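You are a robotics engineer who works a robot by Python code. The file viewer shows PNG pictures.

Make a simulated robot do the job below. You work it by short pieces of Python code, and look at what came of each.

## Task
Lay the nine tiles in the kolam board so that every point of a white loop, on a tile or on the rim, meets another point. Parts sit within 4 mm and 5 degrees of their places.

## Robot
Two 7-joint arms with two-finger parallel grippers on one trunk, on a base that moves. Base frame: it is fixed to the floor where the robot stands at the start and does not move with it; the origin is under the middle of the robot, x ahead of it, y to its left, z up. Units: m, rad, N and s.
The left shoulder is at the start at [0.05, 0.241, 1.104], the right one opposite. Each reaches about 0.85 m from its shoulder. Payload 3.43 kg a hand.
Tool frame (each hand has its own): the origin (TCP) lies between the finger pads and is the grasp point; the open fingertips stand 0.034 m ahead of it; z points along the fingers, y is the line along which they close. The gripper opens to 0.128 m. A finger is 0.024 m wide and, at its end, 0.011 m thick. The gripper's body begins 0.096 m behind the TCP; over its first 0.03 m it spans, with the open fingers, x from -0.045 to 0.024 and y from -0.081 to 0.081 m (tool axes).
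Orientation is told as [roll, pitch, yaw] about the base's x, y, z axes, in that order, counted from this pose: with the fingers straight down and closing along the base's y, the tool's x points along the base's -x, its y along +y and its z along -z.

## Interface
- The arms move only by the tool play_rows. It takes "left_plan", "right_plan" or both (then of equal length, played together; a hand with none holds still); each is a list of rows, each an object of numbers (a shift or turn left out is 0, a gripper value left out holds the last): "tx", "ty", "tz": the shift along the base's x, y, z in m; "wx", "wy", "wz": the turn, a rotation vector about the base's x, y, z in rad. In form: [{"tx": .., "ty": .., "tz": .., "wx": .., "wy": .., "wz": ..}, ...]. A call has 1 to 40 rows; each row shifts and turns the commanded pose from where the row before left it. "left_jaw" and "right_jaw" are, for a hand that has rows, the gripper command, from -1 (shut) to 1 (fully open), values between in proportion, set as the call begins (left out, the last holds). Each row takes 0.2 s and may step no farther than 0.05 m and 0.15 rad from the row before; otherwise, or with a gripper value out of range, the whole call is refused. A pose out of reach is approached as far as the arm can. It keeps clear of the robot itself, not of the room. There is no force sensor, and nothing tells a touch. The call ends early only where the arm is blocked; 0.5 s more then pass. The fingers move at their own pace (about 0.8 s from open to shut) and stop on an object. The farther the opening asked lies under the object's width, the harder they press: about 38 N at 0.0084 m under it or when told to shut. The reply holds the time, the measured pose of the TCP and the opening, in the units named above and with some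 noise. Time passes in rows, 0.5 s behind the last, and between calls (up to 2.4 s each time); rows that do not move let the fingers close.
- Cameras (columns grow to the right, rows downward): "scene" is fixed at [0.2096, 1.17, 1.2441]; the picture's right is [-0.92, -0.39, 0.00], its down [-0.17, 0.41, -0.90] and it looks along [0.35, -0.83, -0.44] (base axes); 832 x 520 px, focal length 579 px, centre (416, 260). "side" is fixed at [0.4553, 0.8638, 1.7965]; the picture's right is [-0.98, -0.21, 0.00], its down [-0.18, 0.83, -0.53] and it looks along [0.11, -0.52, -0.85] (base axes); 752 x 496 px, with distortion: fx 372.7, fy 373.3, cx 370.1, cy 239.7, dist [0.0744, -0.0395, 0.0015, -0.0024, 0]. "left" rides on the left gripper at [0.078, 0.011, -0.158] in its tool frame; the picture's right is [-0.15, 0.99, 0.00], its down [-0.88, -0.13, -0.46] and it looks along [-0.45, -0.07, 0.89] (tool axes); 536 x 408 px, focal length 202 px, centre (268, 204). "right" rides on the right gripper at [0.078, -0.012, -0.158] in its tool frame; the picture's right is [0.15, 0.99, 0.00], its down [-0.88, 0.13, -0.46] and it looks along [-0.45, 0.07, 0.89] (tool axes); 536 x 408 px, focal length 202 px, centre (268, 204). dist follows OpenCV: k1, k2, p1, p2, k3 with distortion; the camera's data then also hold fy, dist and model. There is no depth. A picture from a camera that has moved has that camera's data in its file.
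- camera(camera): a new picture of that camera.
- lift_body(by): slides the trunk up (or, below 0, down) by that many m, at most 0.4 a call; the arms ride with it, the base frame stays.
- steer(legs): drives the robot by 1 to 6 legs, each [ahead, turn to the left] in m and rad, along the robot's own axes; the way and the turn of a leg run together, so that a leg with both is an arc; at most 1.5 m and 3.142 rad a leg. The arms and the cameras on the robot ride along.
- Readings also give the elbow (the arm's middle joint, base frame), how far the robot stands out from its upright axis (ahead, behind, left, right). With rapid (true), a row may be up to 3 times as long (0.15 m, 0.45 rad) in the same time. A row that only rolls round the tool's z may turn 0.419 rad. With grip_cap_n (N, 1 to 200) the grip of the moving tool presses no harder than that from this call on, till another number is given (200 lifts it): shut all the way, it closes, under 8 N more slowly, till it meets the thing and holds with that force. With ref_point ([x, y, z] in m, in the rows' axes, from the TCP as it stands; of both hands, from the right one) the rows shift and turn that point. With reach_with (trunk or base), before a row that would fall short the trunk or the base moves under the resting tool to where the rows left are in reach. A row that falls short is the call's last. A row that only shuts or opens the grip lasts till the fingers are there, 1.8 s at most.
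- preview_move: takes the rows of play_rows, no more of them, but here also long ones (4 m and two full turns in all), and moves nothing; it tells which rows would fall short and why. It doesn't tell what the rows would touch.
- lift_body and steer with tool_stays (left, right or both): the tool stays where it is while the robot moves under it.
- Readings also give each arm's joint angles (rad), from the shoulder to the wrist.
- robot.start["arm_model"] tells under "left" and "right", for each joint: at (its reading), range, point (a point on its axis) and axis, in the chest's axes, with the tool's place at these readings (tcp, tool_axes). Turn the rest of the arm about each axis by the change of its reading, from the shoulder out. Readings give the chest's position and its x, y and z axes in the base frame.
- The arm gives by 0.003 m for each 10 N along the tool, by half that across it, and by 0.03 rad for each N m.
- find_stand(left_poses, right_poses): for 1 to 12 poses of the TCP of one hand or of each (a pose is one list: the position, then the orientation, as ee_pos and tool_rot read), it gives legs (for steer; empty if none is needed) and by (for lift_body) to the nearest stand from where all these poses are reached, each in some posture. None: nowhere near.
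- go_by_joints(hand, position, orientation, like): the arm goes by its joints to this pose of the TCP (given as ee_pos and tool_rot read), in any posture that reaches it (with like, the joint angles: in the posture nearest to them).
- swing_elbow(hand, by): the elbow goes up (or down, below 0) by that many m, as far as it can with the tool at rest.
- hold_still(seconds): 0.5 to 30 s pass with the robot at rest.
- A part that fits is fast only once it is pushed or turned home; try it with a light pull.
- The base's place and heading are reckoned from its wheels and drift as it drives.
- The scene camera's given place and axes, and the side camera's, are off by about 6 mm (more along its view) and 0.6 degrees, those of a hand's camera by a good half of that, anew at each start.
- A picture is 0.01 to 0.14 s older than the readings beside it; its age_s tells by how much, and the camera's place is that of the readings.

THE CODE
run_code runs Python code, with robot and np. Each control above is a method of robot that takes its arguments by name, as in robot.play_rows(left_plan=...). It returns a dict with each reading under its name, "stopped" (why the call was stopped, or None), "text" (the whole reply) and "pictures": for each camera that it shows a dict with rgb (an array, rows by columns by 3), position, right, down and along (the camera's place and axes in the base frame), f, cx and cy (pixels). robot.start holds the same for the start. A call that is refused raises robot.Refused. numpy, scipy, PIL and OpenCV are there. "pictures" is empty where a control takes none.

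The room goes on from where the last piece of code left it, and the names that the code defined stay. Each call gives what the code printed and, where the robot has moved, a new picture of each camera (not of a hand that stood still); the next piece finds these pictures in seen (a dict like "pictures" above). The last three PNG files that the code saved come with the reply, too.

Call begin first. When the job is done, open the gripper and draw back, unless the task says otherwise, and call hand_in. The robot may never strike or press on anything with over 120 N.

Request:
begin()

```text
The code runs in /workdir/runs/start0.
t: 0.0
left_ee_pos: [0.2948, 0.0823, 1.0303]
left_tool_rot: [-0.002, 0.002, 0.003]
left_grip_width: 0.128
left_joint angles: [2.012, 0.527, -1.424, 2.121, -1.051, 1.67, -1.491]
left_elbow: [0.2974, 0.3772, 1.2233]
right_ee_pos: [0.383, -0.2177, 1.0531]
right_tool_rot: [-0.001, 0.0, 0.0]
right_grip_width: 0.1279
right_joint angles: [1.775, 0.836, -1.192, 1.92, -1.232, 2.011, -1.955]
right_elbow: [0.2624, -0.4595, 1.1539]
trunk travel left (down, up): [-0.275, 0.126]
robot x, y, heading: [0.0007, -0.0002, -0.003]
stands out: [0.428, 0.28, 0.44, 0.527]
chest position: [0.0013, -0.0011, 1.1043]
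chest axes: [[1.0, 0.0, 0.0], [0.0, 1.0, 0.0], [0.0, 0.0, 1.0]]
at 0 s; pictures: scene, right, left, side
```

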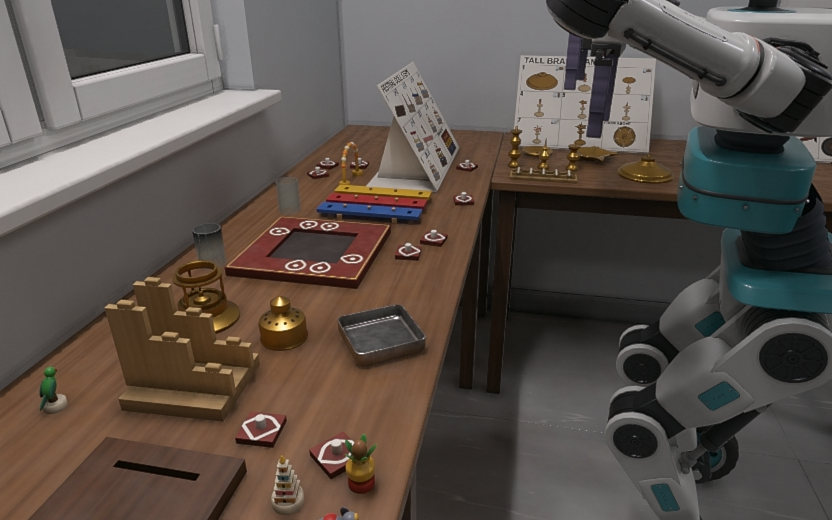

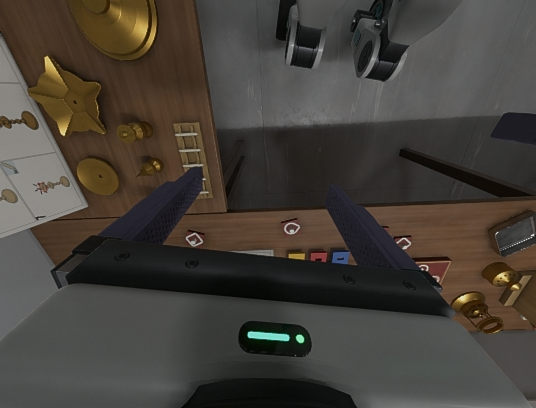

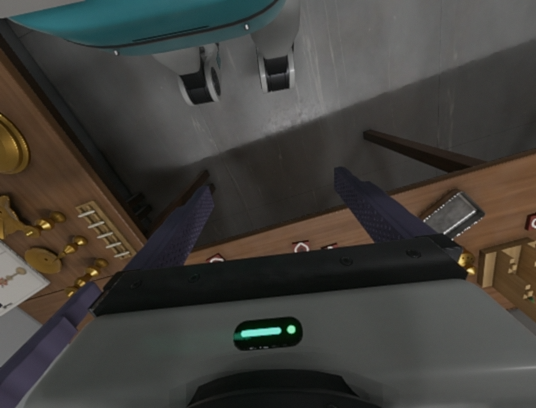

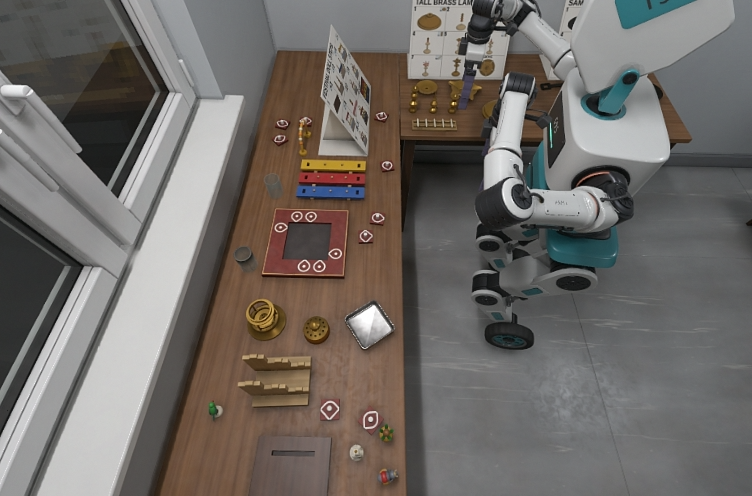

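```python
import numpy as np, cv2
from PIL import Image
S=robot.start
print(S.keys())
for k,v in S.items():
    if k not in('pictures','text'): print(k,v)
print(S['text'])
for k,p in S['pictures'].items():
    print(k,{a:(b if a!='rgb' else b.shape) for a,b in p.items()})
def crop(p,box,s,name):
    im=Image.fromarray(p['rgb']).crop(box)
    im=im.resize((int(im.width*s),int(im.height*s)),Image.LANCZOS); im.save(name)
crop(S['pictures']['side'],(220,90,420,300),5,'a.png')
crop(S['pictures']['scene'],(200,120,500,310),4,'b.png')
crop(S['pictures']['side'],(220,290,420,496),5,'c.png')
```

```text
dict_keys(['stopped', 'text', 't', 'left_ee_pos', 'left_tool_rot', 'left_grip_width', 'left_joint angles', 'left_elbow', 'right_ee_pos', 'right_tool_rot', 'right_grip_width', 'right_joint angles', 'right_elbow', 'trunk travel left (down, up)', 'robot x, y, heading', 'stands out', 'chest position', 'chest axes', 'pictures', 'arm_model'])
stopped None
t 0.0
left_ee_pos [0.2948, 0.0823, 1.0303]
left_tool_rot [-0.002, 0.002, 0.003]
left_grip_width 0.128
left_joint angles [2.012, 0.527, -1.424, 2.121, -1.051, 1.67, -1.491]
left_elbow [0.2974, 0.3772, 1.2233]
right_ee_pos [0.383, -0.2177, 1.0531]
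right_tool_rot [-0.001, 0.0, 0.0]
right_grip_width 0.1279
right_joint angles [1.775, 0.836, -1.192, 1.92, -1.232, 2.011, -1.955]
right_elbow [0.2624, -0.4595, 1.1539]
trunk travel left (down, up) [-0.275, 0.126]
robot x, y, heading [0.0007, -0.0002, -0.003]
stands out [0.428, 0.28, 0.44, 0.527]
chest position [0.0013, -0.0011, 1.1043]
chest axes [[1.0, 0.0, 0.0], [0.0, 1.0, 0.0], [0.0, 0.0, 1.0]]
arm_model {'left': {'at': [2.01306, 0.52744, -1.42471, 2.12092, -1.05034, 1.67063, -1.49086], 'range': [[-1.15192, 2.96706], [-0.40143, 2.56563], [-2.56563, 2.56563], [0.03491, 2.51327], [-2.86234, 2.86234], [-2.00713, 2.00713], [-3.00197, 3.00197]], 'point': [[0.05, 0.1767, 0.0], [0.05, 0.2411, 0.0], [0.1226, 0.288, 0.0344], [0.2999, 0.3801, 0.1215], [0.3098, 0.2845, 0.1411], [0.2939, 0.0822, 0.1616], [0.294, 0.0821, 0.1066]], 'axis': [[0.0, -1.0, 0.0], [-0.4279, 0.0, 0.9038], [-0.781, -0.5033, -0.3698], [0.4896, -0.1258, -0.8628], [0.0777, 0.9919, -0.1005], [0.997, -0.078, 0.0007], [-0.0006, 0.0009, 1.0]], 'slides': [False, False, False, False, False, False, False], 'tcp': [0.2941, 0.082, -0.0744], 'tool_axes': [[-1.0, -0.0018, -0.0006], [-0.0018, 1.0, -0.0009], [0.0006, -0.0009, -1.0]]}, 'right': {'at': [1.775, 0.83636, -1.19136, 1.92073, -1.23238, 2.00992, -1.95425], 'range': [[-1.15192, 2.96706], [-0.40143, 2.56563], [-2.56563, 2.56563], [0.03491, 2.51327], [-2.86234, 2.86234], [-2.00713, 2.00713], [-3.00197, 3.00197]], 'point': [[0.05, -0.1768, 0.0], [0.05, -0.2412, 0.0], [0.111, -0.3102, 0.0126], [0.2654, -0.4588, 0.0522], [0.3144, -0.3879, 0.099], [0.3835, -0.2167, 0.1858], [0.3835, -0.2167, 0.1308]], 'axis': [[0.0, -1.0, 0.0], [0.2029, 0.0, -0.9792], [0.6563, -0.7422, 0.136], [-0.4576, -0.2482, 0.8538], [0.3386, 0.8392, 0.4254], [-0.9274, 0.3739, 0.0005], [-0.0004, 0.0004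, -1.0]], 'slides': [False, False, False, False, False, False, False], 'tcp': [0.3834, -0.2166, -0.0502], 'tool_axes': [[-1.0, -0.0002, 0.0004], [-0.0002, 1.0, 0.0004], [-0.0004, 0.0004, -1.0]]}}
t: 0.0
left_ee_pos: [0.2948, 0.0823, 1.0303]
left_tool_rot: [-0.002, 0.002, 0.003]
left_grip_width: 0.128
left_joint angles: [2.012, 0.527, -1.424, 2.121, -1.051, 1.67, -1.491]
left_elbow: [0.2974, 0.3772, 1.2233]
right_ee_pos: [0.383, -0.2177, 1.0531]
right_tool_rot: [-0.001, 0.0, 0.0]
right_grip_width: 0.1279
right_joint angles: [1.775, 0.836, -1.192, 1.92, -1.232, 2.011, -1.955]
right_elbow: [0.2624, -0.4595, 1.1539]
trunk travel left (down, up): [-0.275, 0.126]
robot x, y, heading: [0.0007, -0.0002, -0.003]
stands out: [0.428, 0.28, 0.44, 0.527]
chest position: [0.0013, -0.0011, 1.1043]
chest axes: [[1.0, 0.0, 0.0], [0.0, 1.0, 0.0], [0.0, 0.0, 1.0]]
scene {'position': array([0.2096, 1.17  , 1.2441]), 'right': array([-0.9224, -0.3861,  0.    ]), 'down': array([-0.1709,  0.4083, -0.8967]), 'along': array([ 0.3462, -0.8271, -0.4427]), 'f': 578.8, 'cx': 416.0, 'cy': 260.0, 'age_s': 0.047, 'rgb': (520, 832, 3)}
right {'position': array([ 0.3055, -0.229 ,  1.2118]), 'right': array([-1.475e-01,  9.891e-01,  9.000e-04]), 'down': array([0.8806, 0.1309, 0.4554]), 'along': array([ 0.4503,  0.068 , -0.8903]), 'f': 202.2, 'cx': 268.0, 'cy': 204.0, 'age_s': 0.037, 'rgb': (408, 536, 3)}
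left {'position': array([0.2166, 0.0928, 1.1883]), 'right': array([ 0.1443,  0.9895, -0.0015]), 'down': array([ 0.8809, -0.1277,  0.4558]), 'along': array([ 0.4508, -0.0671, -0.8901]), 'f': 202.2, 'cx': 268.0, 'cy': 204.0, 'age_s': 0.022, 'rgb': (408, 536, 3)}
side {'position': array([0.4553, 0.8638, 1.7965]), 'right': array([-0.9773, -0.2119,  0.    ]), 'down': array([-0.1792,  0.8267, -0.5334]), 'along': array([ 0.113 , -0.5212, -0.8459]), 'f': 372.7, 'cx': 370.1, 'cy': 239.7, 'fy': 373.3, 'dist': array([ 0.0744, -0.0395,  0.0015, -0.0024,  0.    ]), 'model': 'radial', 'age_s': 0.053, 'rgb': (496, 752, 3)}
at 0 s; pictures: a.png, b.png, c.png
```

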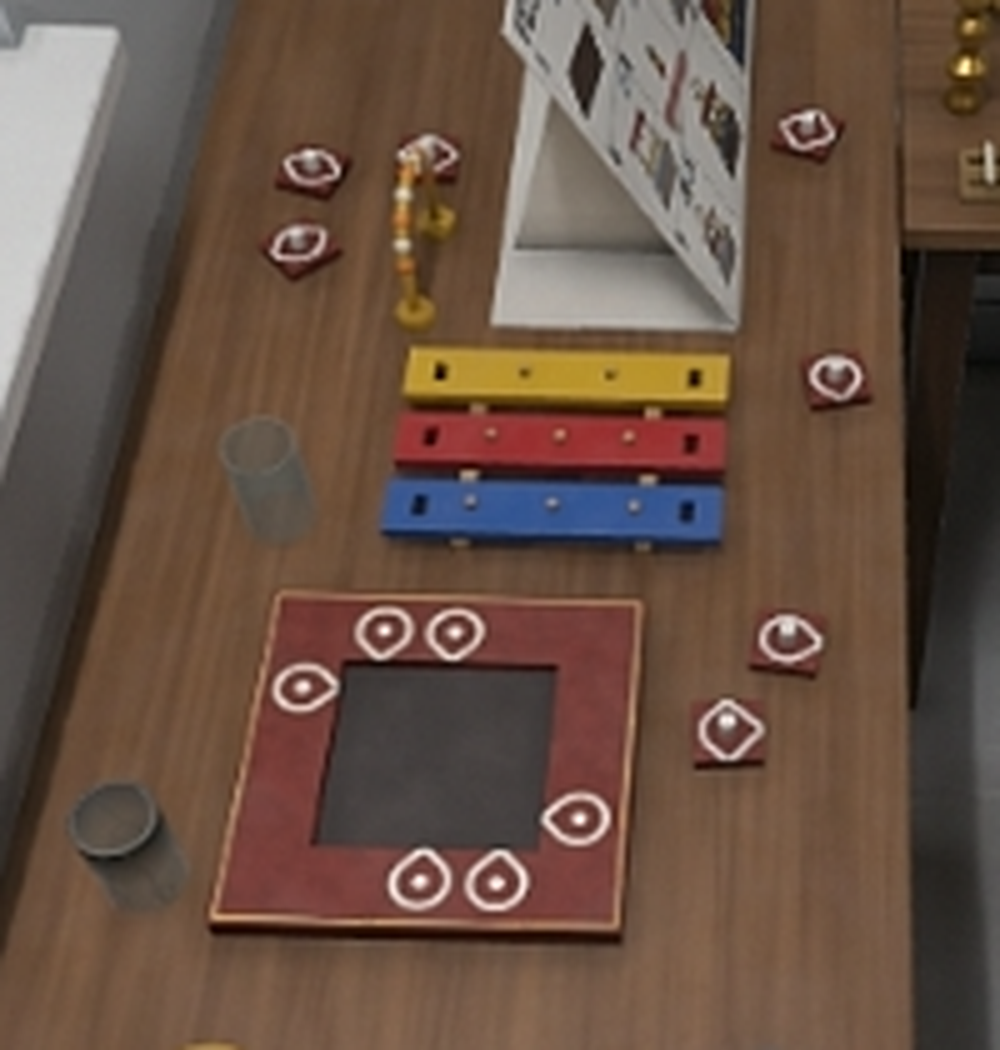

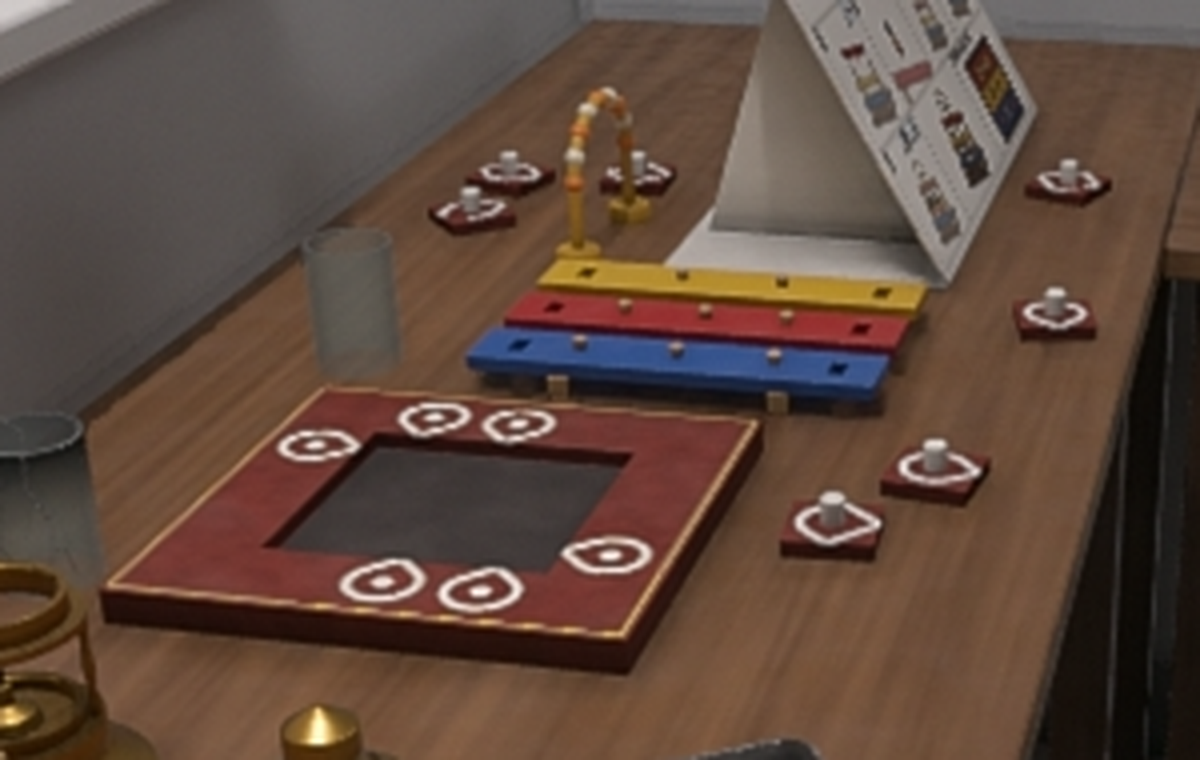

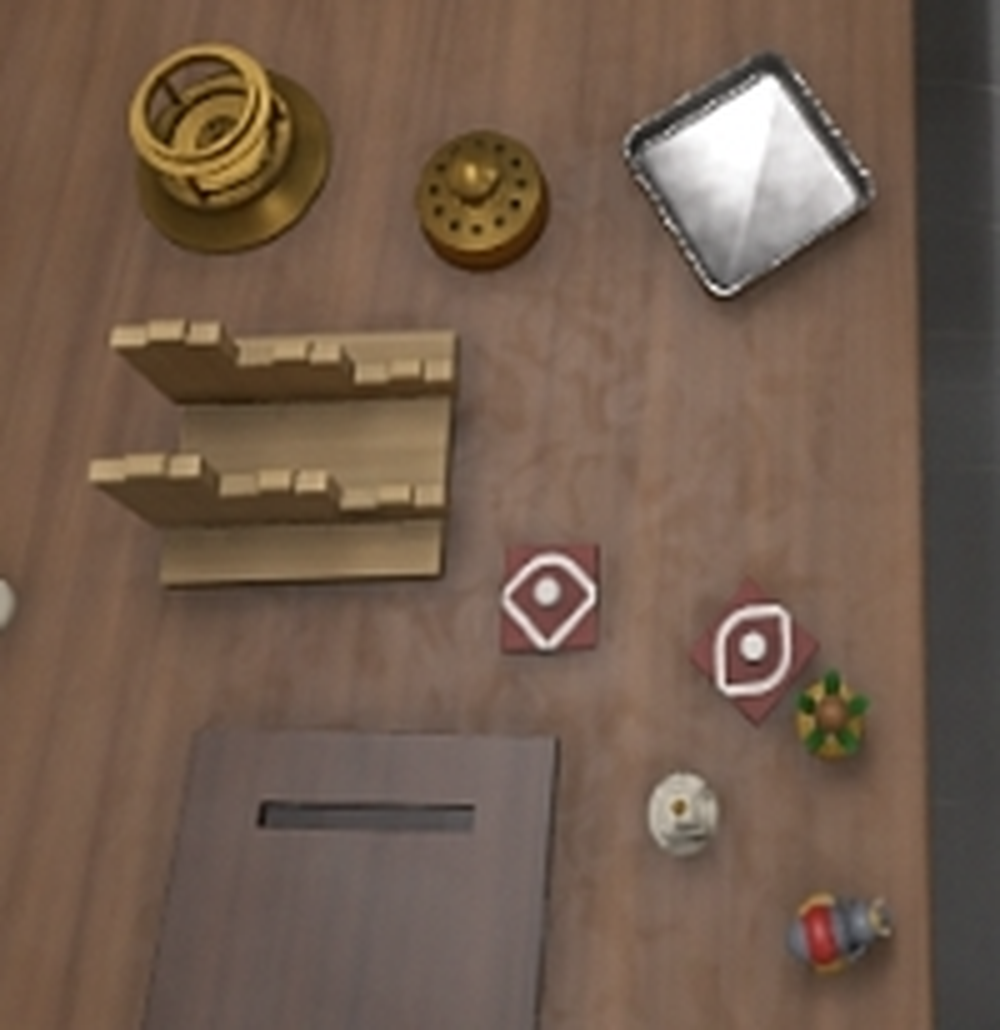

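```python
from scipy.spatial.transform import Rotation as Rot
def Rc(p): 
    M=np.array([p['right'],p['down'],p['along']],float).T
    U,_,Vt=np.linalg.svd(M); return U@Vt
def KD(p):
    K=np.array([[p['f'],0,p['cx']],[0,p.get('fy',p['f']),p['cy']],[0,0,1.]])
    D=np.array(p.get('dist',np.zeros(5)),float)
    return K,D
def ray(p,uv):
    K,D=KD(p)
    n=cv2.undistortPoints(np.array([[uv]],float),K,D)[0,0]
    d=Rc(p)@np.array([n[0],n[1],1.]); return np.array(p['position'],float),d/np.linalg.norm(d)
def proj(p,X):
    K,D=KD(p); X=np.atleast_2d(np.array(X,float))
    Y=(X-p['position'])@Rc(p)
    return cv2.projectPoints(Y,np.zeros(3),np.zeros(3),K,D)[0][:,0]
def onz(p,uv,z):
    o,d=ray(p,uv); return o+d*(z-o[2])/d[2]
def tri(obs):
    A=np.zeros((3,3));b=np.zeros(3);rs=[ray(p,uv) for p,uv in obs]
    for o,d in rs:
        M=np.eye(3)-np.outer(d,d);A+=M;b+=M@o
    X=np.linalg.solve(A,b)
    return X,[float(np.linalg.norm((np.eye(3)-np.outer(d,d))@(X-o))) for o,d in rs]
np.set_printoptions(precision=4,suppress=True,linewidth=160)
sc=S['pictures']['scene'];sd=S['pictures']['side']
A=lambda u,v:(220+u/5-.5,90+v/5-.5)
B=lambda u,v:(200+u/4-.5,120+v/4-.5)
C=lambda u,v:(220+u/5-.5,290+v/5-.5)
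pts={'bo_far_xp':(A(279,594),B(328,388)),'bo_far_xm':(A(641,603),B(760,422)),'bo_near_xm':(A(619,924),B(626,637)),'bo_near_xp':(A(212,917),B(103,585)),
'in_far_xp':(A(343,661),B(375,433)),'in_far_xm':(A(557,665),B(634,453)),'in_near_xp':(A(312,845),B(262,546)),
'T1':(A(728,719),B(832,496)),'T2':(A(787,625),B(935,443)),'T3':(A(836,368),B(1055,292)),'T4':(A(809,119),B(1069,163)),
'T5':(A(297,234),B(470,190)),'T6':(A(311,157),B(509,156)),'T7':(A(428,145),B(638,155)),
'T8':(C(546,591),(261,418)),'T9':(C(752,645),(336,443)),
'poster_top':((332,25),(414,63)),'poster_top2':((320,96),(377,85)),'poster_bot':(A(738,330),B(948,285)),'arch_top':(A(405,160),B(603,92)),'arch_f1':(A(414,312),B(578,248)),'arch_f2':(A(437,218),B(630,207)),
'glass1top':(A(258,443),B(347,240)),'glass2top':(A(114,820),B(25,433)),'plant':(C(830,712),(360,445)),
}
for k,(a,b) in pts.items(): print(k,*tri([(sd,a),(sc,b)]))
```

```text
bo_far_xp [0.9458 0.1728 0.7591] [0.006573755238696999, 0.006573755238696713]
bo_far_xm [0.7003 0.1284 0.7615] [0.006678367326623808, 0.006678367326623801]
bo_near_xm [0.6536 0.3697 0.759 ] [0.0063623437892031875, 0.006362343789203304]
bo_near_xp [0.9002 0.4185 0.7594] [0.007136051733018087, 0.007136051733018408]
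in_far_xp [0.8849 0.2176 0.7595] [0.006897065976851853, 0.006897065976852113]
in_far_xm [0.7431 0.1911 0.7613] [0.006950753711607596, 0.006950753711607538]
in_near_xp [0.8569 0.3571 0.7601] [0.006422153934976589, 0.006422153934976862]
T1 [0.6204 0.2134 0.768 ] [0.007389730053505716, 0.007389730053505783]
T2 [0.5981 0.1295 0.767 ] [0.007515438993081694, 0.007515438993081767]
T3 [ 0.6103 -0.1053  0.7714] [0.008383114827186379, 0.008383114827186249]
T4 [ 0.6855 -0.3679  0.7721] [0.010670825638546624, 0.010670825638546641]
T5 [ 1.0488 -0.1536  0.769 ] [0.0099002559747989, 0.00990025597479876]
T6 [ 1.0684 -0.2405  0.7675] [0.010704868509527059, 0.010704868509527279]
T7 [ 0.9804 -0.2728  0.7696] [0.010650438099461756, 0.010650438099461756]
T8 [0.591  0.7391 0.762 ] [0.002422235931127222, 0.002422235931127013]
T9 [0.4847 0.7416 0.7638] [0.0031385295088939085, 0.0031385295088937623]
poster_top [ 0.9172 -0.5339  1.0044] [0.011485999012554383, 0.011485999012554041]
poster_top2 [ 0.8446 -0.1249  1.0059] [0.008479659331621092, 0.008479659331620879]
poster_bot [ 0.6948 -0.1473  0.7507] [0.008894566210150268, 0.008894566210150251]
arch_top [ 0.9541 -0.1744  0.8419] [0.008285933770339671, 0.008285933770340046]
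arch_f1 [ 0.9404 -0.1068  0.7556] [0.008666016516187142, 0.008666016516187041]
arch_f2 [ 0.9572 -0.2137  0.7507] [0.010117656901996898, 0.010117656901997132]
glass1top [0.978  0.0933 0.8172] [0.008435989344323777, 0.008435989344323718]
glass2top [0.9562 0.3936 0.8167] [0.006625481842565705, 0.006625481842565895]
plant [0.4412 0.7646 0.7972] [0.0022490320441758663, 0.0022490320441758906]
at 0 s; pictures: none, as the robot has not moved
```

```python
def ortho(p,z,x0,x1,y0,y1,res,yaw=0,org=(0,0),grid=None,interp=cv2.INTER_CUBIC):
    # picture: up = +x, left = +y (in frame turned by yaw about org)
    xs=np.arange(x1,x0,-res); ys=np.arange(y1,y0,-res)
    X,Y=np.meshgrid(xs,ys,indexing='ij')
    c,s=np.cos(yaw),np.sin(yaw)
    P=np.stack([org[0]+c*X-s*Y,org[1]+s*X+c*Y,np.full_like(X,z)],-1).reshape(-1,3)
    Yc=(P-p['position'])@Rc(p)
    K,D=KD(p)
    a=Yc[:,0]/Yc[:,2];b=Yc[:,1]/Yc[:,2];r2=a*a+b*b
    k1,k2,p1,p2,k3=D
    f=1+k1*r2+k2*r2*r2+k3*r2**3
    u=K[0,0]*(a*f+2*p1*a*b+p2*(r2+2*a*a))+K[0,2]; v=K[1,1]*(b*f+p1*(r2+2*b*b)+2*p2*a*b)+K[1,2]
    bad=(Yc[:,2]<=0.01)|((r2>2.2)&(abs(k1)>0)); u[bad]=-10;v[bad]=-10
    im=cv2.remap(p['rgb'],u.reshape(X.shape).astype('f4'),v.reshape(X.shape).astype('f4'),interp)
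    im=np.ascontiguousarray(im)
    if grid:
        for x in np.arange(np.ceil(x0/grid)*grid,x1,grid):
            r=int(round((x1-x)/res)); im[min(r,im.shape[0]-1),::3]=(0,255,255); cv2.putText(im,'%.2f'%x,(2,r-2),0,0.4,(255,255,0),1)
        for y in np.arange(np.ceil(y0/grid)*grid,y1,grid):
            r=int(round((y1-y)/res)); im[::3,min(r,im.shape[1]-1)]=(0,255,255); cv2.putText(im,'%.2f'%y,(r+2,12),0,0.4,(255,255,0),1)
    return im
def save(im,n): Image.fromarray(im).save(n)
save(ortho(sd,0.74,-0.5,1.4,-1.2,1.2,0.0018,grid=0.1),'a.png')
save(ortho(sd,0.0,-0.8,1.4,-1.2,1.2,0.002,grid=0.1),'b.png')
crop(sd,(380,0,752,380),3,'c.png')
```

```text
at 0 s; pictures: a.png, b.png, c.png
```

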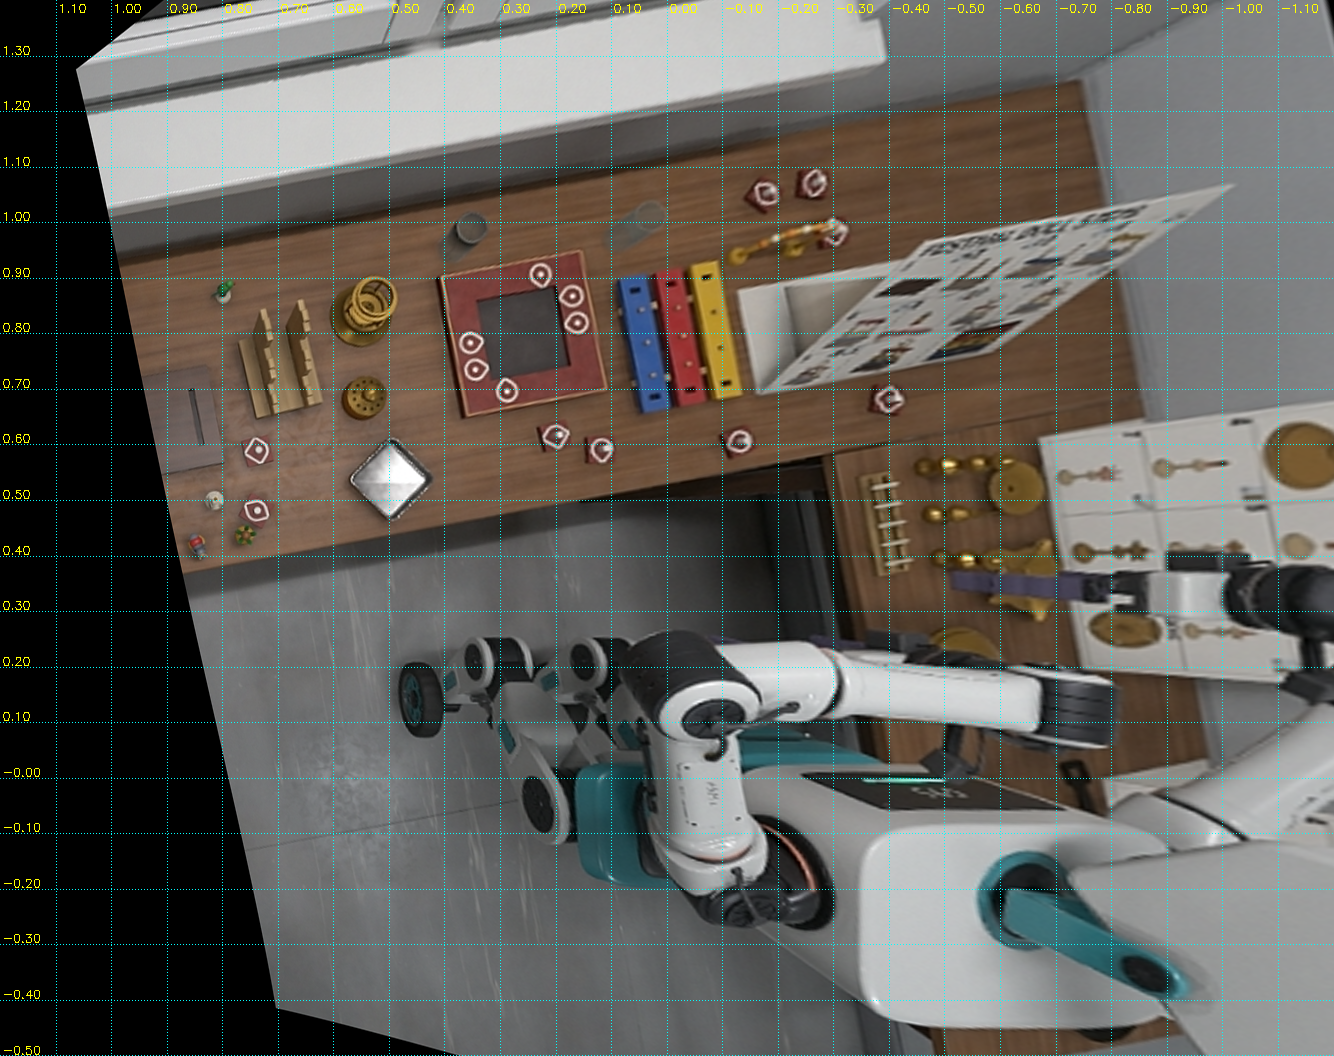

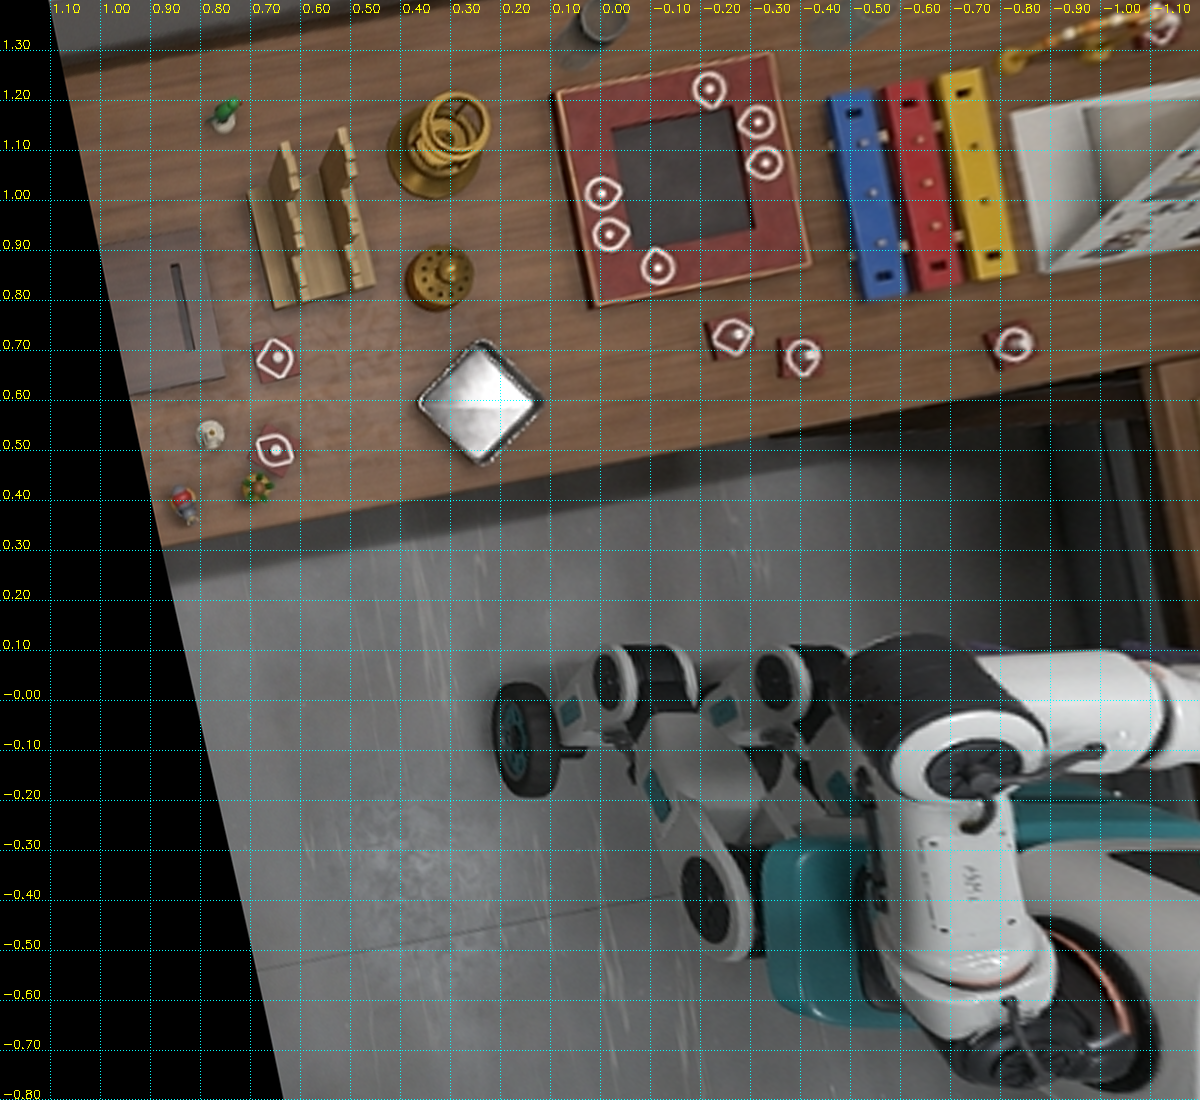

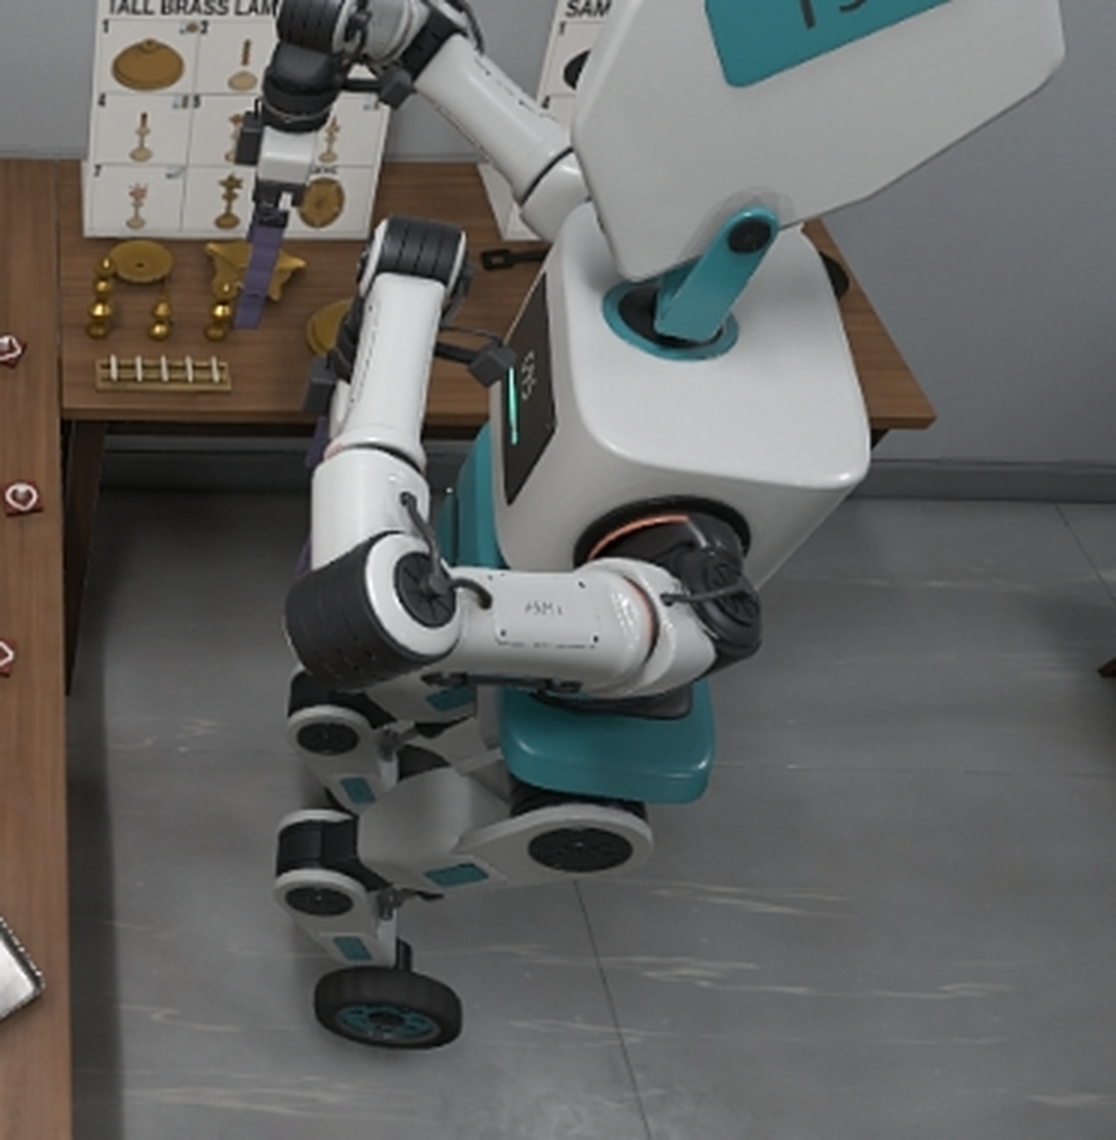

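```python
TH=0.19
def toT(P): 
    c,s=np.cos(TH),np.sin(TH); return np.array([c*P[0]+s*P[1],-s*P[0]+c*P[1],*P[2:]])
def frT(P):
    c,s=np.cos(TH),np.sin(TH); return np.array([c*P[0]-s*P[1],s*P[0]+c*P[1],*P[2:]])
T0={k:tri([(sd,a),(sc,b)])[0] for k,(a,b) in pts.items()}
for k,v in T0.items(): print(k,toT(v))
ims=[]
for i in range(1,10):
    P=T0['T%d'%i]
    o,d=ray(sd,pts['T%d'%i][0]); P=o+d*(0.768-o[2])/d[2]
    im=ortho(sd,0.752,-.045,.045,-.045,.045,0.0003,yaw=TH,org=P[:2],interp=cv2.INTER_LANCZOS4)[:300,:300].copy()
    cv2.putText(im,'T%d'%i,(5,20),0,0.7,(255,255,0),2); ims.append(im)
save(np.vstack([np.hstack(ims[j*3:j*3+3]) for j in range(3)]),'a.png')
save(ortho(sd,0.76,0.6,1.0,-0.1,0.35,0.0005,yaw=TH,grid=0.05),'b.png')
D3=lambda u,v:(380+u/3-.5,v/3-.5)
for k,(a,b) in {'sill':((243,96),(279,91)),'sidetab':((401,138),(492,184)),'tabfar':((279,51),(348,126)),'knee':(D3(322,900),(632,441)),'hip':(D3(578,848),(794,357)),'knee2':(D3(320,735),(641,370))}.items():
    X,e=tri([(sd,a),(sc,b)]); print(k,X,toT(X),e)
```

```text
bo_far_xp [ 0.9615 -0.0089  0.7591]
bo_far_xm [ 0.7119 -0.0062  0.7615]
bo_near_xm [0.7116 0.2396 0.759 ]
bo_near_xp [0.9631 0.241  0.7594]
in_far_xp [0.9101 0.0465 0.7595]
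in_far_xm [0.7659 0.0473 0.7613]
in_near_xp [0.9089 0.1888 0.7601]
T1 [0.6495 0.0924 0.768 ]
T2 [0.6118 0.0142 0.767 ]
T3 [ 0.5795 -0.2187  0.7714]
T4 [ 0.6037 -0.4907  0.7721]
T5 [ 1.0009 -0.3489  0.769 ]
T6 [ 1.0038 -0.438   0.7675]
T7 [ 0.9113 -0.4531  0.7696]
T8 [0.72   0.6142 0.762 ]
T9 [0.6161 0.6367 0.7638]
poster_top [ 0.7999 -0.6975  1.0044]
poster_top2 [ 0.8058 -0.2822  1.0059]
poster_bot [ 0.6545 -0.2758  0.7507]
arch_top [ 0.904  -0.3515  0.8419]
arch_f1 [ 0.9033 -0.2825  0.7556]
arch_f2 [ 0.8996 -0.3906  0.7507]
glass1top [ 0.978  -0.093   0.8172]
glass2top [1.0133 0.2059 0.8167]
plant [0.5777 0.6676 0.7972]
sill [ 1.1097 -0.1006  0.9774] [ 1.0707 -0.3083  0.9774] [0.010620200919141759, 0.010620200919141825]
sidetab [ 0.5849 -0.2774  0.7427] [ 0.522  -0.3829  0.7427] [0.00934415685826385, 0.009344156858263822]
tabfar [ 1.2598 -0.7257  0.7403] [ 1.1    -0.9506  0.7403] [0.01661419374010273, 0.01661419374010269]
knee [0.1393 0.1883 0.4086] [0.1723 0.1586 0.4086] [0.011506685925033532, 0.011506685925033499]
hip [-0.0709  0.1922  0.6729] [-0.0334  0.2022  0.6729] [0.005530146997847171, 0.005530146997847234]
knee2 [ 0.143  -0.0846  0.3912] [ 0.1244 -0.11    0.3912] [0.004461242639333941, 0.004461242639333925]
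at 0 s; pictures: a.png, b.png
```

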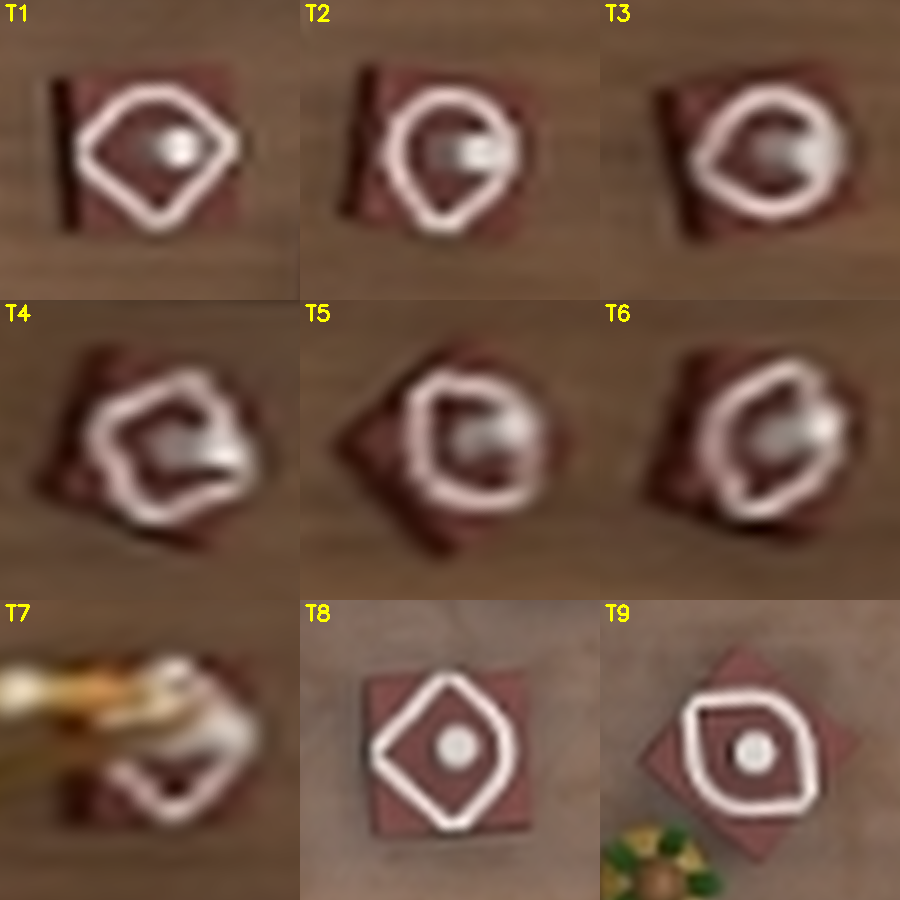

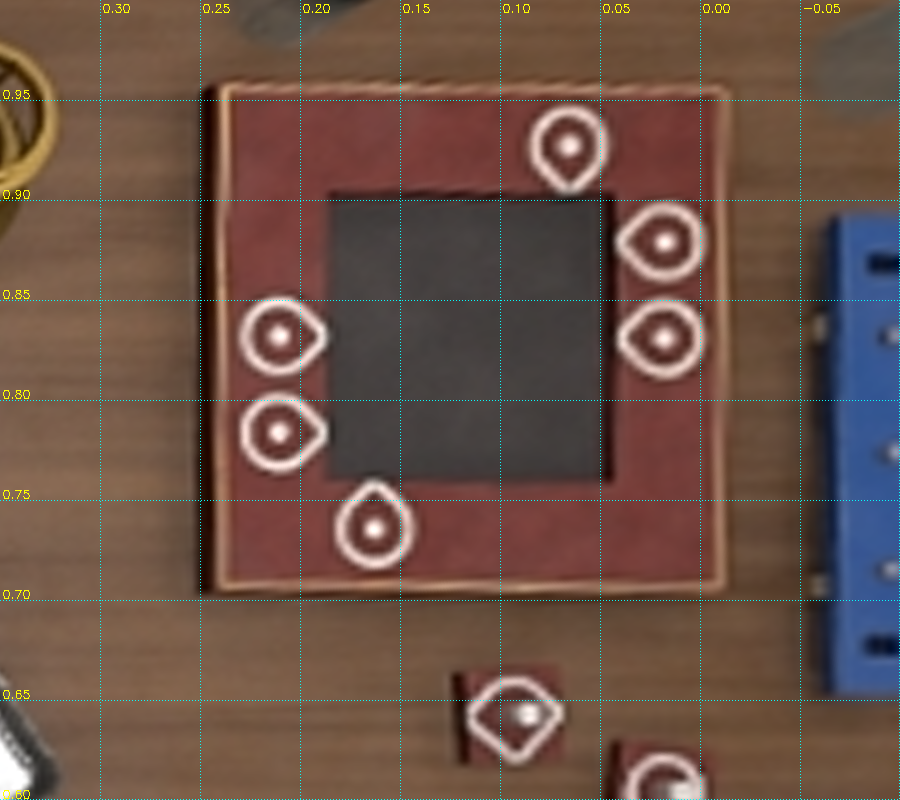

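```python
AM=S['arm_model']
def fk(hand,q,full=False):
    m=AM[hand]; R=np.eye(3); t=np.zeros(3); P=[];Ax=[]
    for i in range(7):
        p=np.array(m['point'][i]); a=np.array(m['axis'][i]); a=a/np.linalg.norm(a)
        P.append(R@p+t); Ax.append(R@a)
        Ri=Rot.from_rotvec(a*(q[i]-m['at'][i])).as_matrix()
        t=R@(p-Ri@p)+t; R=R@Ri
    tcp=R@np.array(m['tcp'])+t; Rt=R@np.array(m['tool_axes']).T
    return (tcp,Rt,np.array(P),np.array(Ax)) if full else (tcp,Rt)
for h in('left','right'):
    for q4 in(0.035,0.2,0.4,0.6,0.8,1.0):
        q=np.array(AM[h]['at']);q[3]=q4
        _,_,P,_=fk(h,q,True); print(h,q4,np.linalg.norm(P[5]-P[1]))
r=robot.lift_body(by=0.11); print(r['text'])
for uv in[(467,388),(494,392)]: print(toT(onz(sc,uv,0)))
print(toT(onz(S['pictures']['left'],(366,134),0)),toT(onz(S['pictures']['right'],(402,152),0)),toT(onz(S['pictures']['right'],(243,157),0)))
```

```text
left 0.035 0.6106443558877862
left 0.2 0.6109783830556168
left 0.4 0.6058146997975168
left 0.6 0.5945996177353556
left 0.8 0.5774452930661597
left 1.0 0.5545232926464397
right 0.035 0.6105735656206818
right 0.2 0.6109179924565068
right 0.4 0.6057674189987553
right 0.6 0.5945658744391378
right 0.8 0.5774253770031201
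right 1.0 0.5545173508748135
t: 1.9
left_ee_pos: [0.294, 0.0817, 1.1392]
left_tool_rot: [0.0, 0.002, 0.003]
left_grip_width: 0.128
left_joint angles: [2.011, 0.527, -1.424, 2.122, -1.052, 1.67, -1.491]
left_elbow: [0.3009, 0.3798, 1.3349]
right_ee_pos: [0.3846, -0.2159, 1.1629]
right_tool_rot: [-0.001, 0.002, 0.0]
right_grip_width: 0.1279
right_joint angles: [1.772, 0.838, -1.19, 1.922, -1.234, 2.009, -1.955]
right_elbow: [0.2653, -0.459, 1.2657]
trunk travel left (down, up): [-0.385, 0.016]
robot x, y, heading: [0.0007, -0.0002, -0.003]
stands out: [0.429, 0.28, 0.44, 0.528]
chest position: [0.0014, 0.0004, 1.2148]
chest axes: [[1.0, 0.0, -0.0002], [0.0, 1.0, 0.0], [0.0002, 0.0, 1.0]]
[ 0.5772 -0.4432  0.    ]
[ 0.4867 -0.441   0.    ]
[0.5681 0.5123 0.    ] [0.5626 0.5041 0.    ] [ 0.5524 -0.4444  0.    ]
at 2 s; pictures: scene, right, left, side
```

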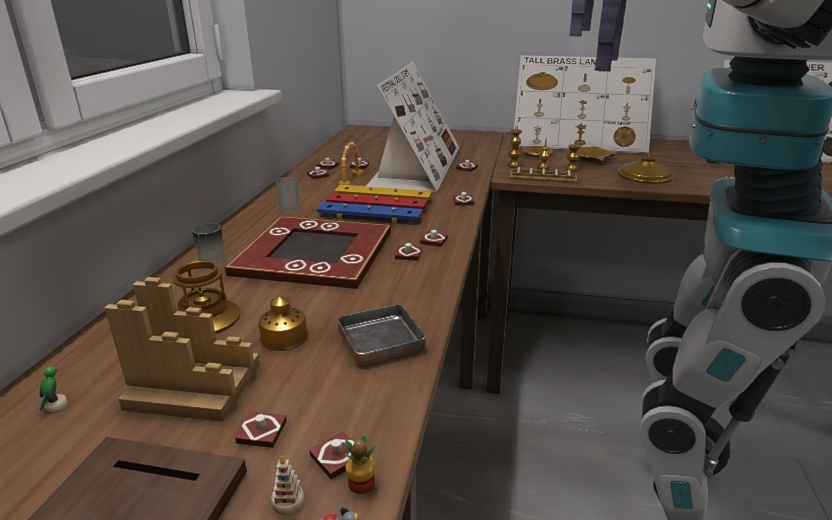

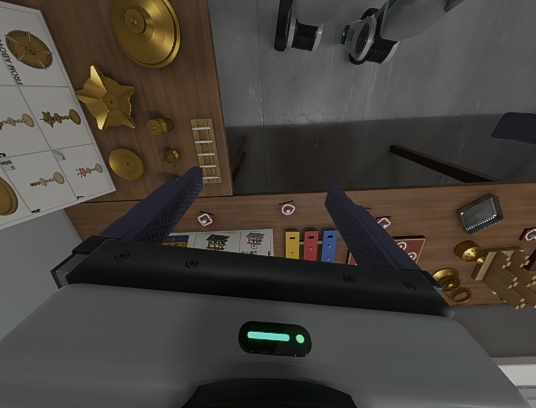

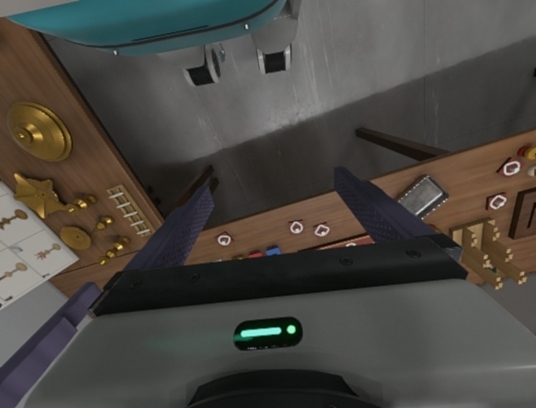

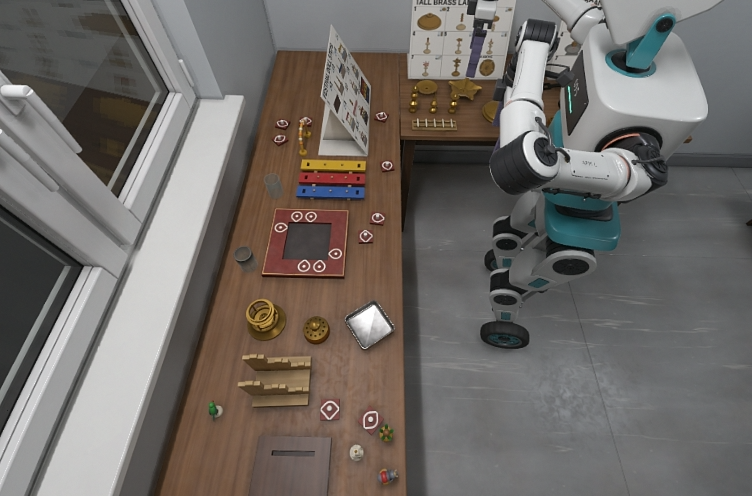

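```python
sc2=seen['scene'];sd2=seen['side']
def ony(p,uv,y):
    o,d=ray(p,uv); return o+d*(y-o[1])/d[1]
for n,uv,y in[('waist',(691,135),0.0),('waist',(691,135),0.08),('waistbot',(692,158),0.05),('hip',(712,215),0.0),('hip',(714,240),0.17),('thigh',(722,270),0.15),('thigh',(700,320),0.15),('knee',(641,425),0.15),('chest',(706,30),0.05),('hipc',(778,303),0.2)]:
    print(n,ony(sc2,uv,y))
for n,a,b in[('hipc',(570,265),(778,303)),('kneec',(505,301),(672,436))]: print(n,tri([(sd2,a),(sc2,b)]))
print('wheel',onz(sd2,(505,341),0.11))
for yaw in(0,np.pi/2,np.pi,-np.pi/2):
    r=robot.find_stand(right_poses=[[*T0[k][:2],0.79,0,0,TH+yaw] for k in('T5','T6','T7')]); print(yaw,r['text'])
crop(sc2,(560,0,832,520),2,'a.png')
```

```text
waist [0.1509 0.     0.9789]
waist [0.1549 0.08   0.9971]
waistbot [0.1439 0.05   0.9498]
hip [0.0853 0.     0.831 ]
hip [0.0915 0.17   0.8483]
thigh [0.0658 0.15   0.7878]
thigh [0.0797 0.15   0.6833]
knee [0.1372 0.15   0.4167]
chest [0.1641 0.05   1.1623]
hipc [-0.0178  0.2     0.7683]
hipc (array([-0.0255,  0.188 ,  0.7647]), [0.00534458799590562, 0.005344587995905671])
kneec (array([0.0772, 0.1984, 0.4518]), [0.006595145861964267, 0.006595145861964288])
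wheel [-0.0306  0.2229  0.11  ]
0 legs: [[0.0, -0.244], [0.3092, 0.0], [0.0, 1.292]]
by: -0.2
1.5707963267948966 legs: [[0.0, -0.244], [0.3092, 0.0], [0.0, 1.292]]
by: -0.2
3.141592653589793 legs: [[0.0, -0.244], [0.3092, 0.0], [0.0, 1.292]]
by: -0.2
-1.5707963267948966 legs: [[0.0, -0.244], [0.3092, 0.0], [0.0, 1.292]]
by: -0.2
at 2 s; pictures: scene, side, a.png
```

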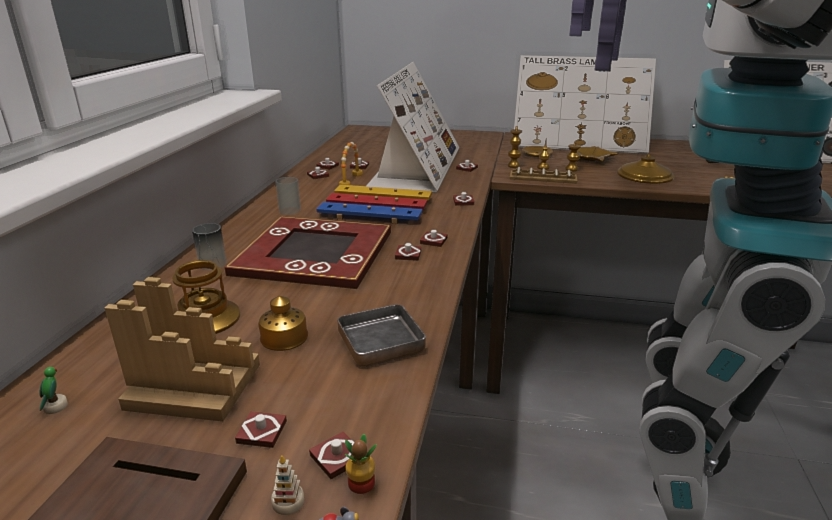

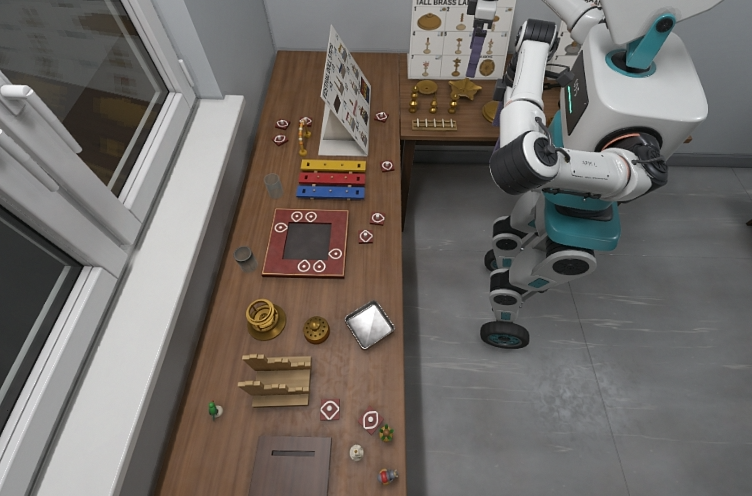

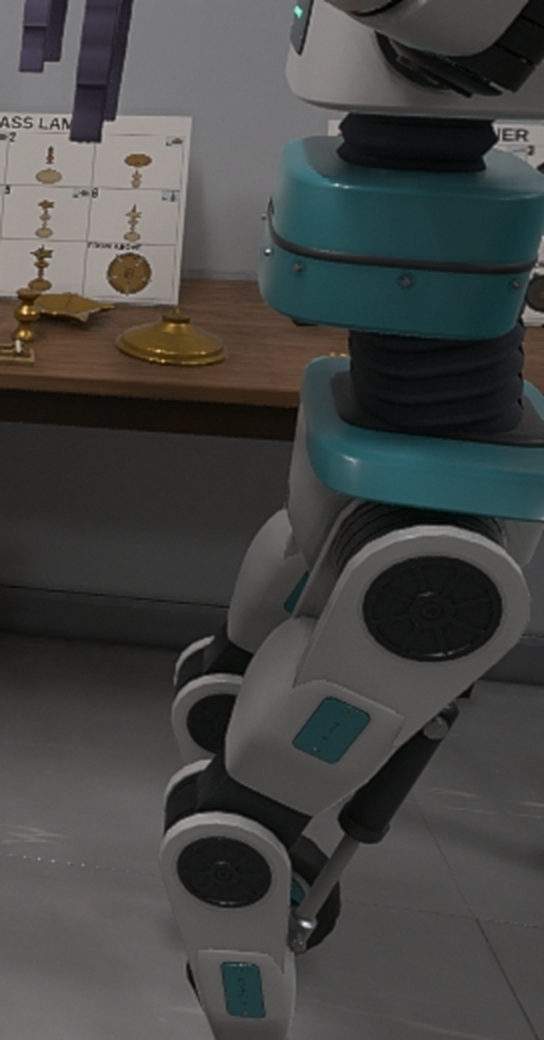

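```python
r=robot.steer(legs=[[0,-0.02],[0.31,0]]); print(r['text'])
```

```text
t: 4.7
left_ee_pos: [0.6089, 0.0698, 1.1391]
left_tool_rot: [-0.002, -0.002, -0.021]
left_grip_width: 0.128
left_joint angles: [2.011, 0.527, -1.424, 2.121, -1.052, 1.672, -1.491]
left_elbow: [0.6195, 0.3651, 1.3335]
right_ee_pos: [0.692, -0.2313, 1.1639]
right_tool_rot: [0.0, 0.0, -0.021]
right_grip_width: 0.1279
right_joint angles: [1.773, 0.836, -1.19, 1.922, -1.234, 2.011, -1.955]
right_elbow: [0.5648, -0.4694, 1.268]
trunk travel left (down, up): [-0.385, 0.016]
robot x, y, heading: [0.3141, -0.004, -0.02]
stands out: [0.429, 0.28, 0.44, 0.528]
chest position: [0.3122, -0.0059, 1.2146]
chest axes: [[0.9997, -0.0236, -0.0004], [0.0236, 0.9997, 0.0], [0.0004, 0.0, 1.0]]
at 5 s; pictures: scene, right, left, side
```

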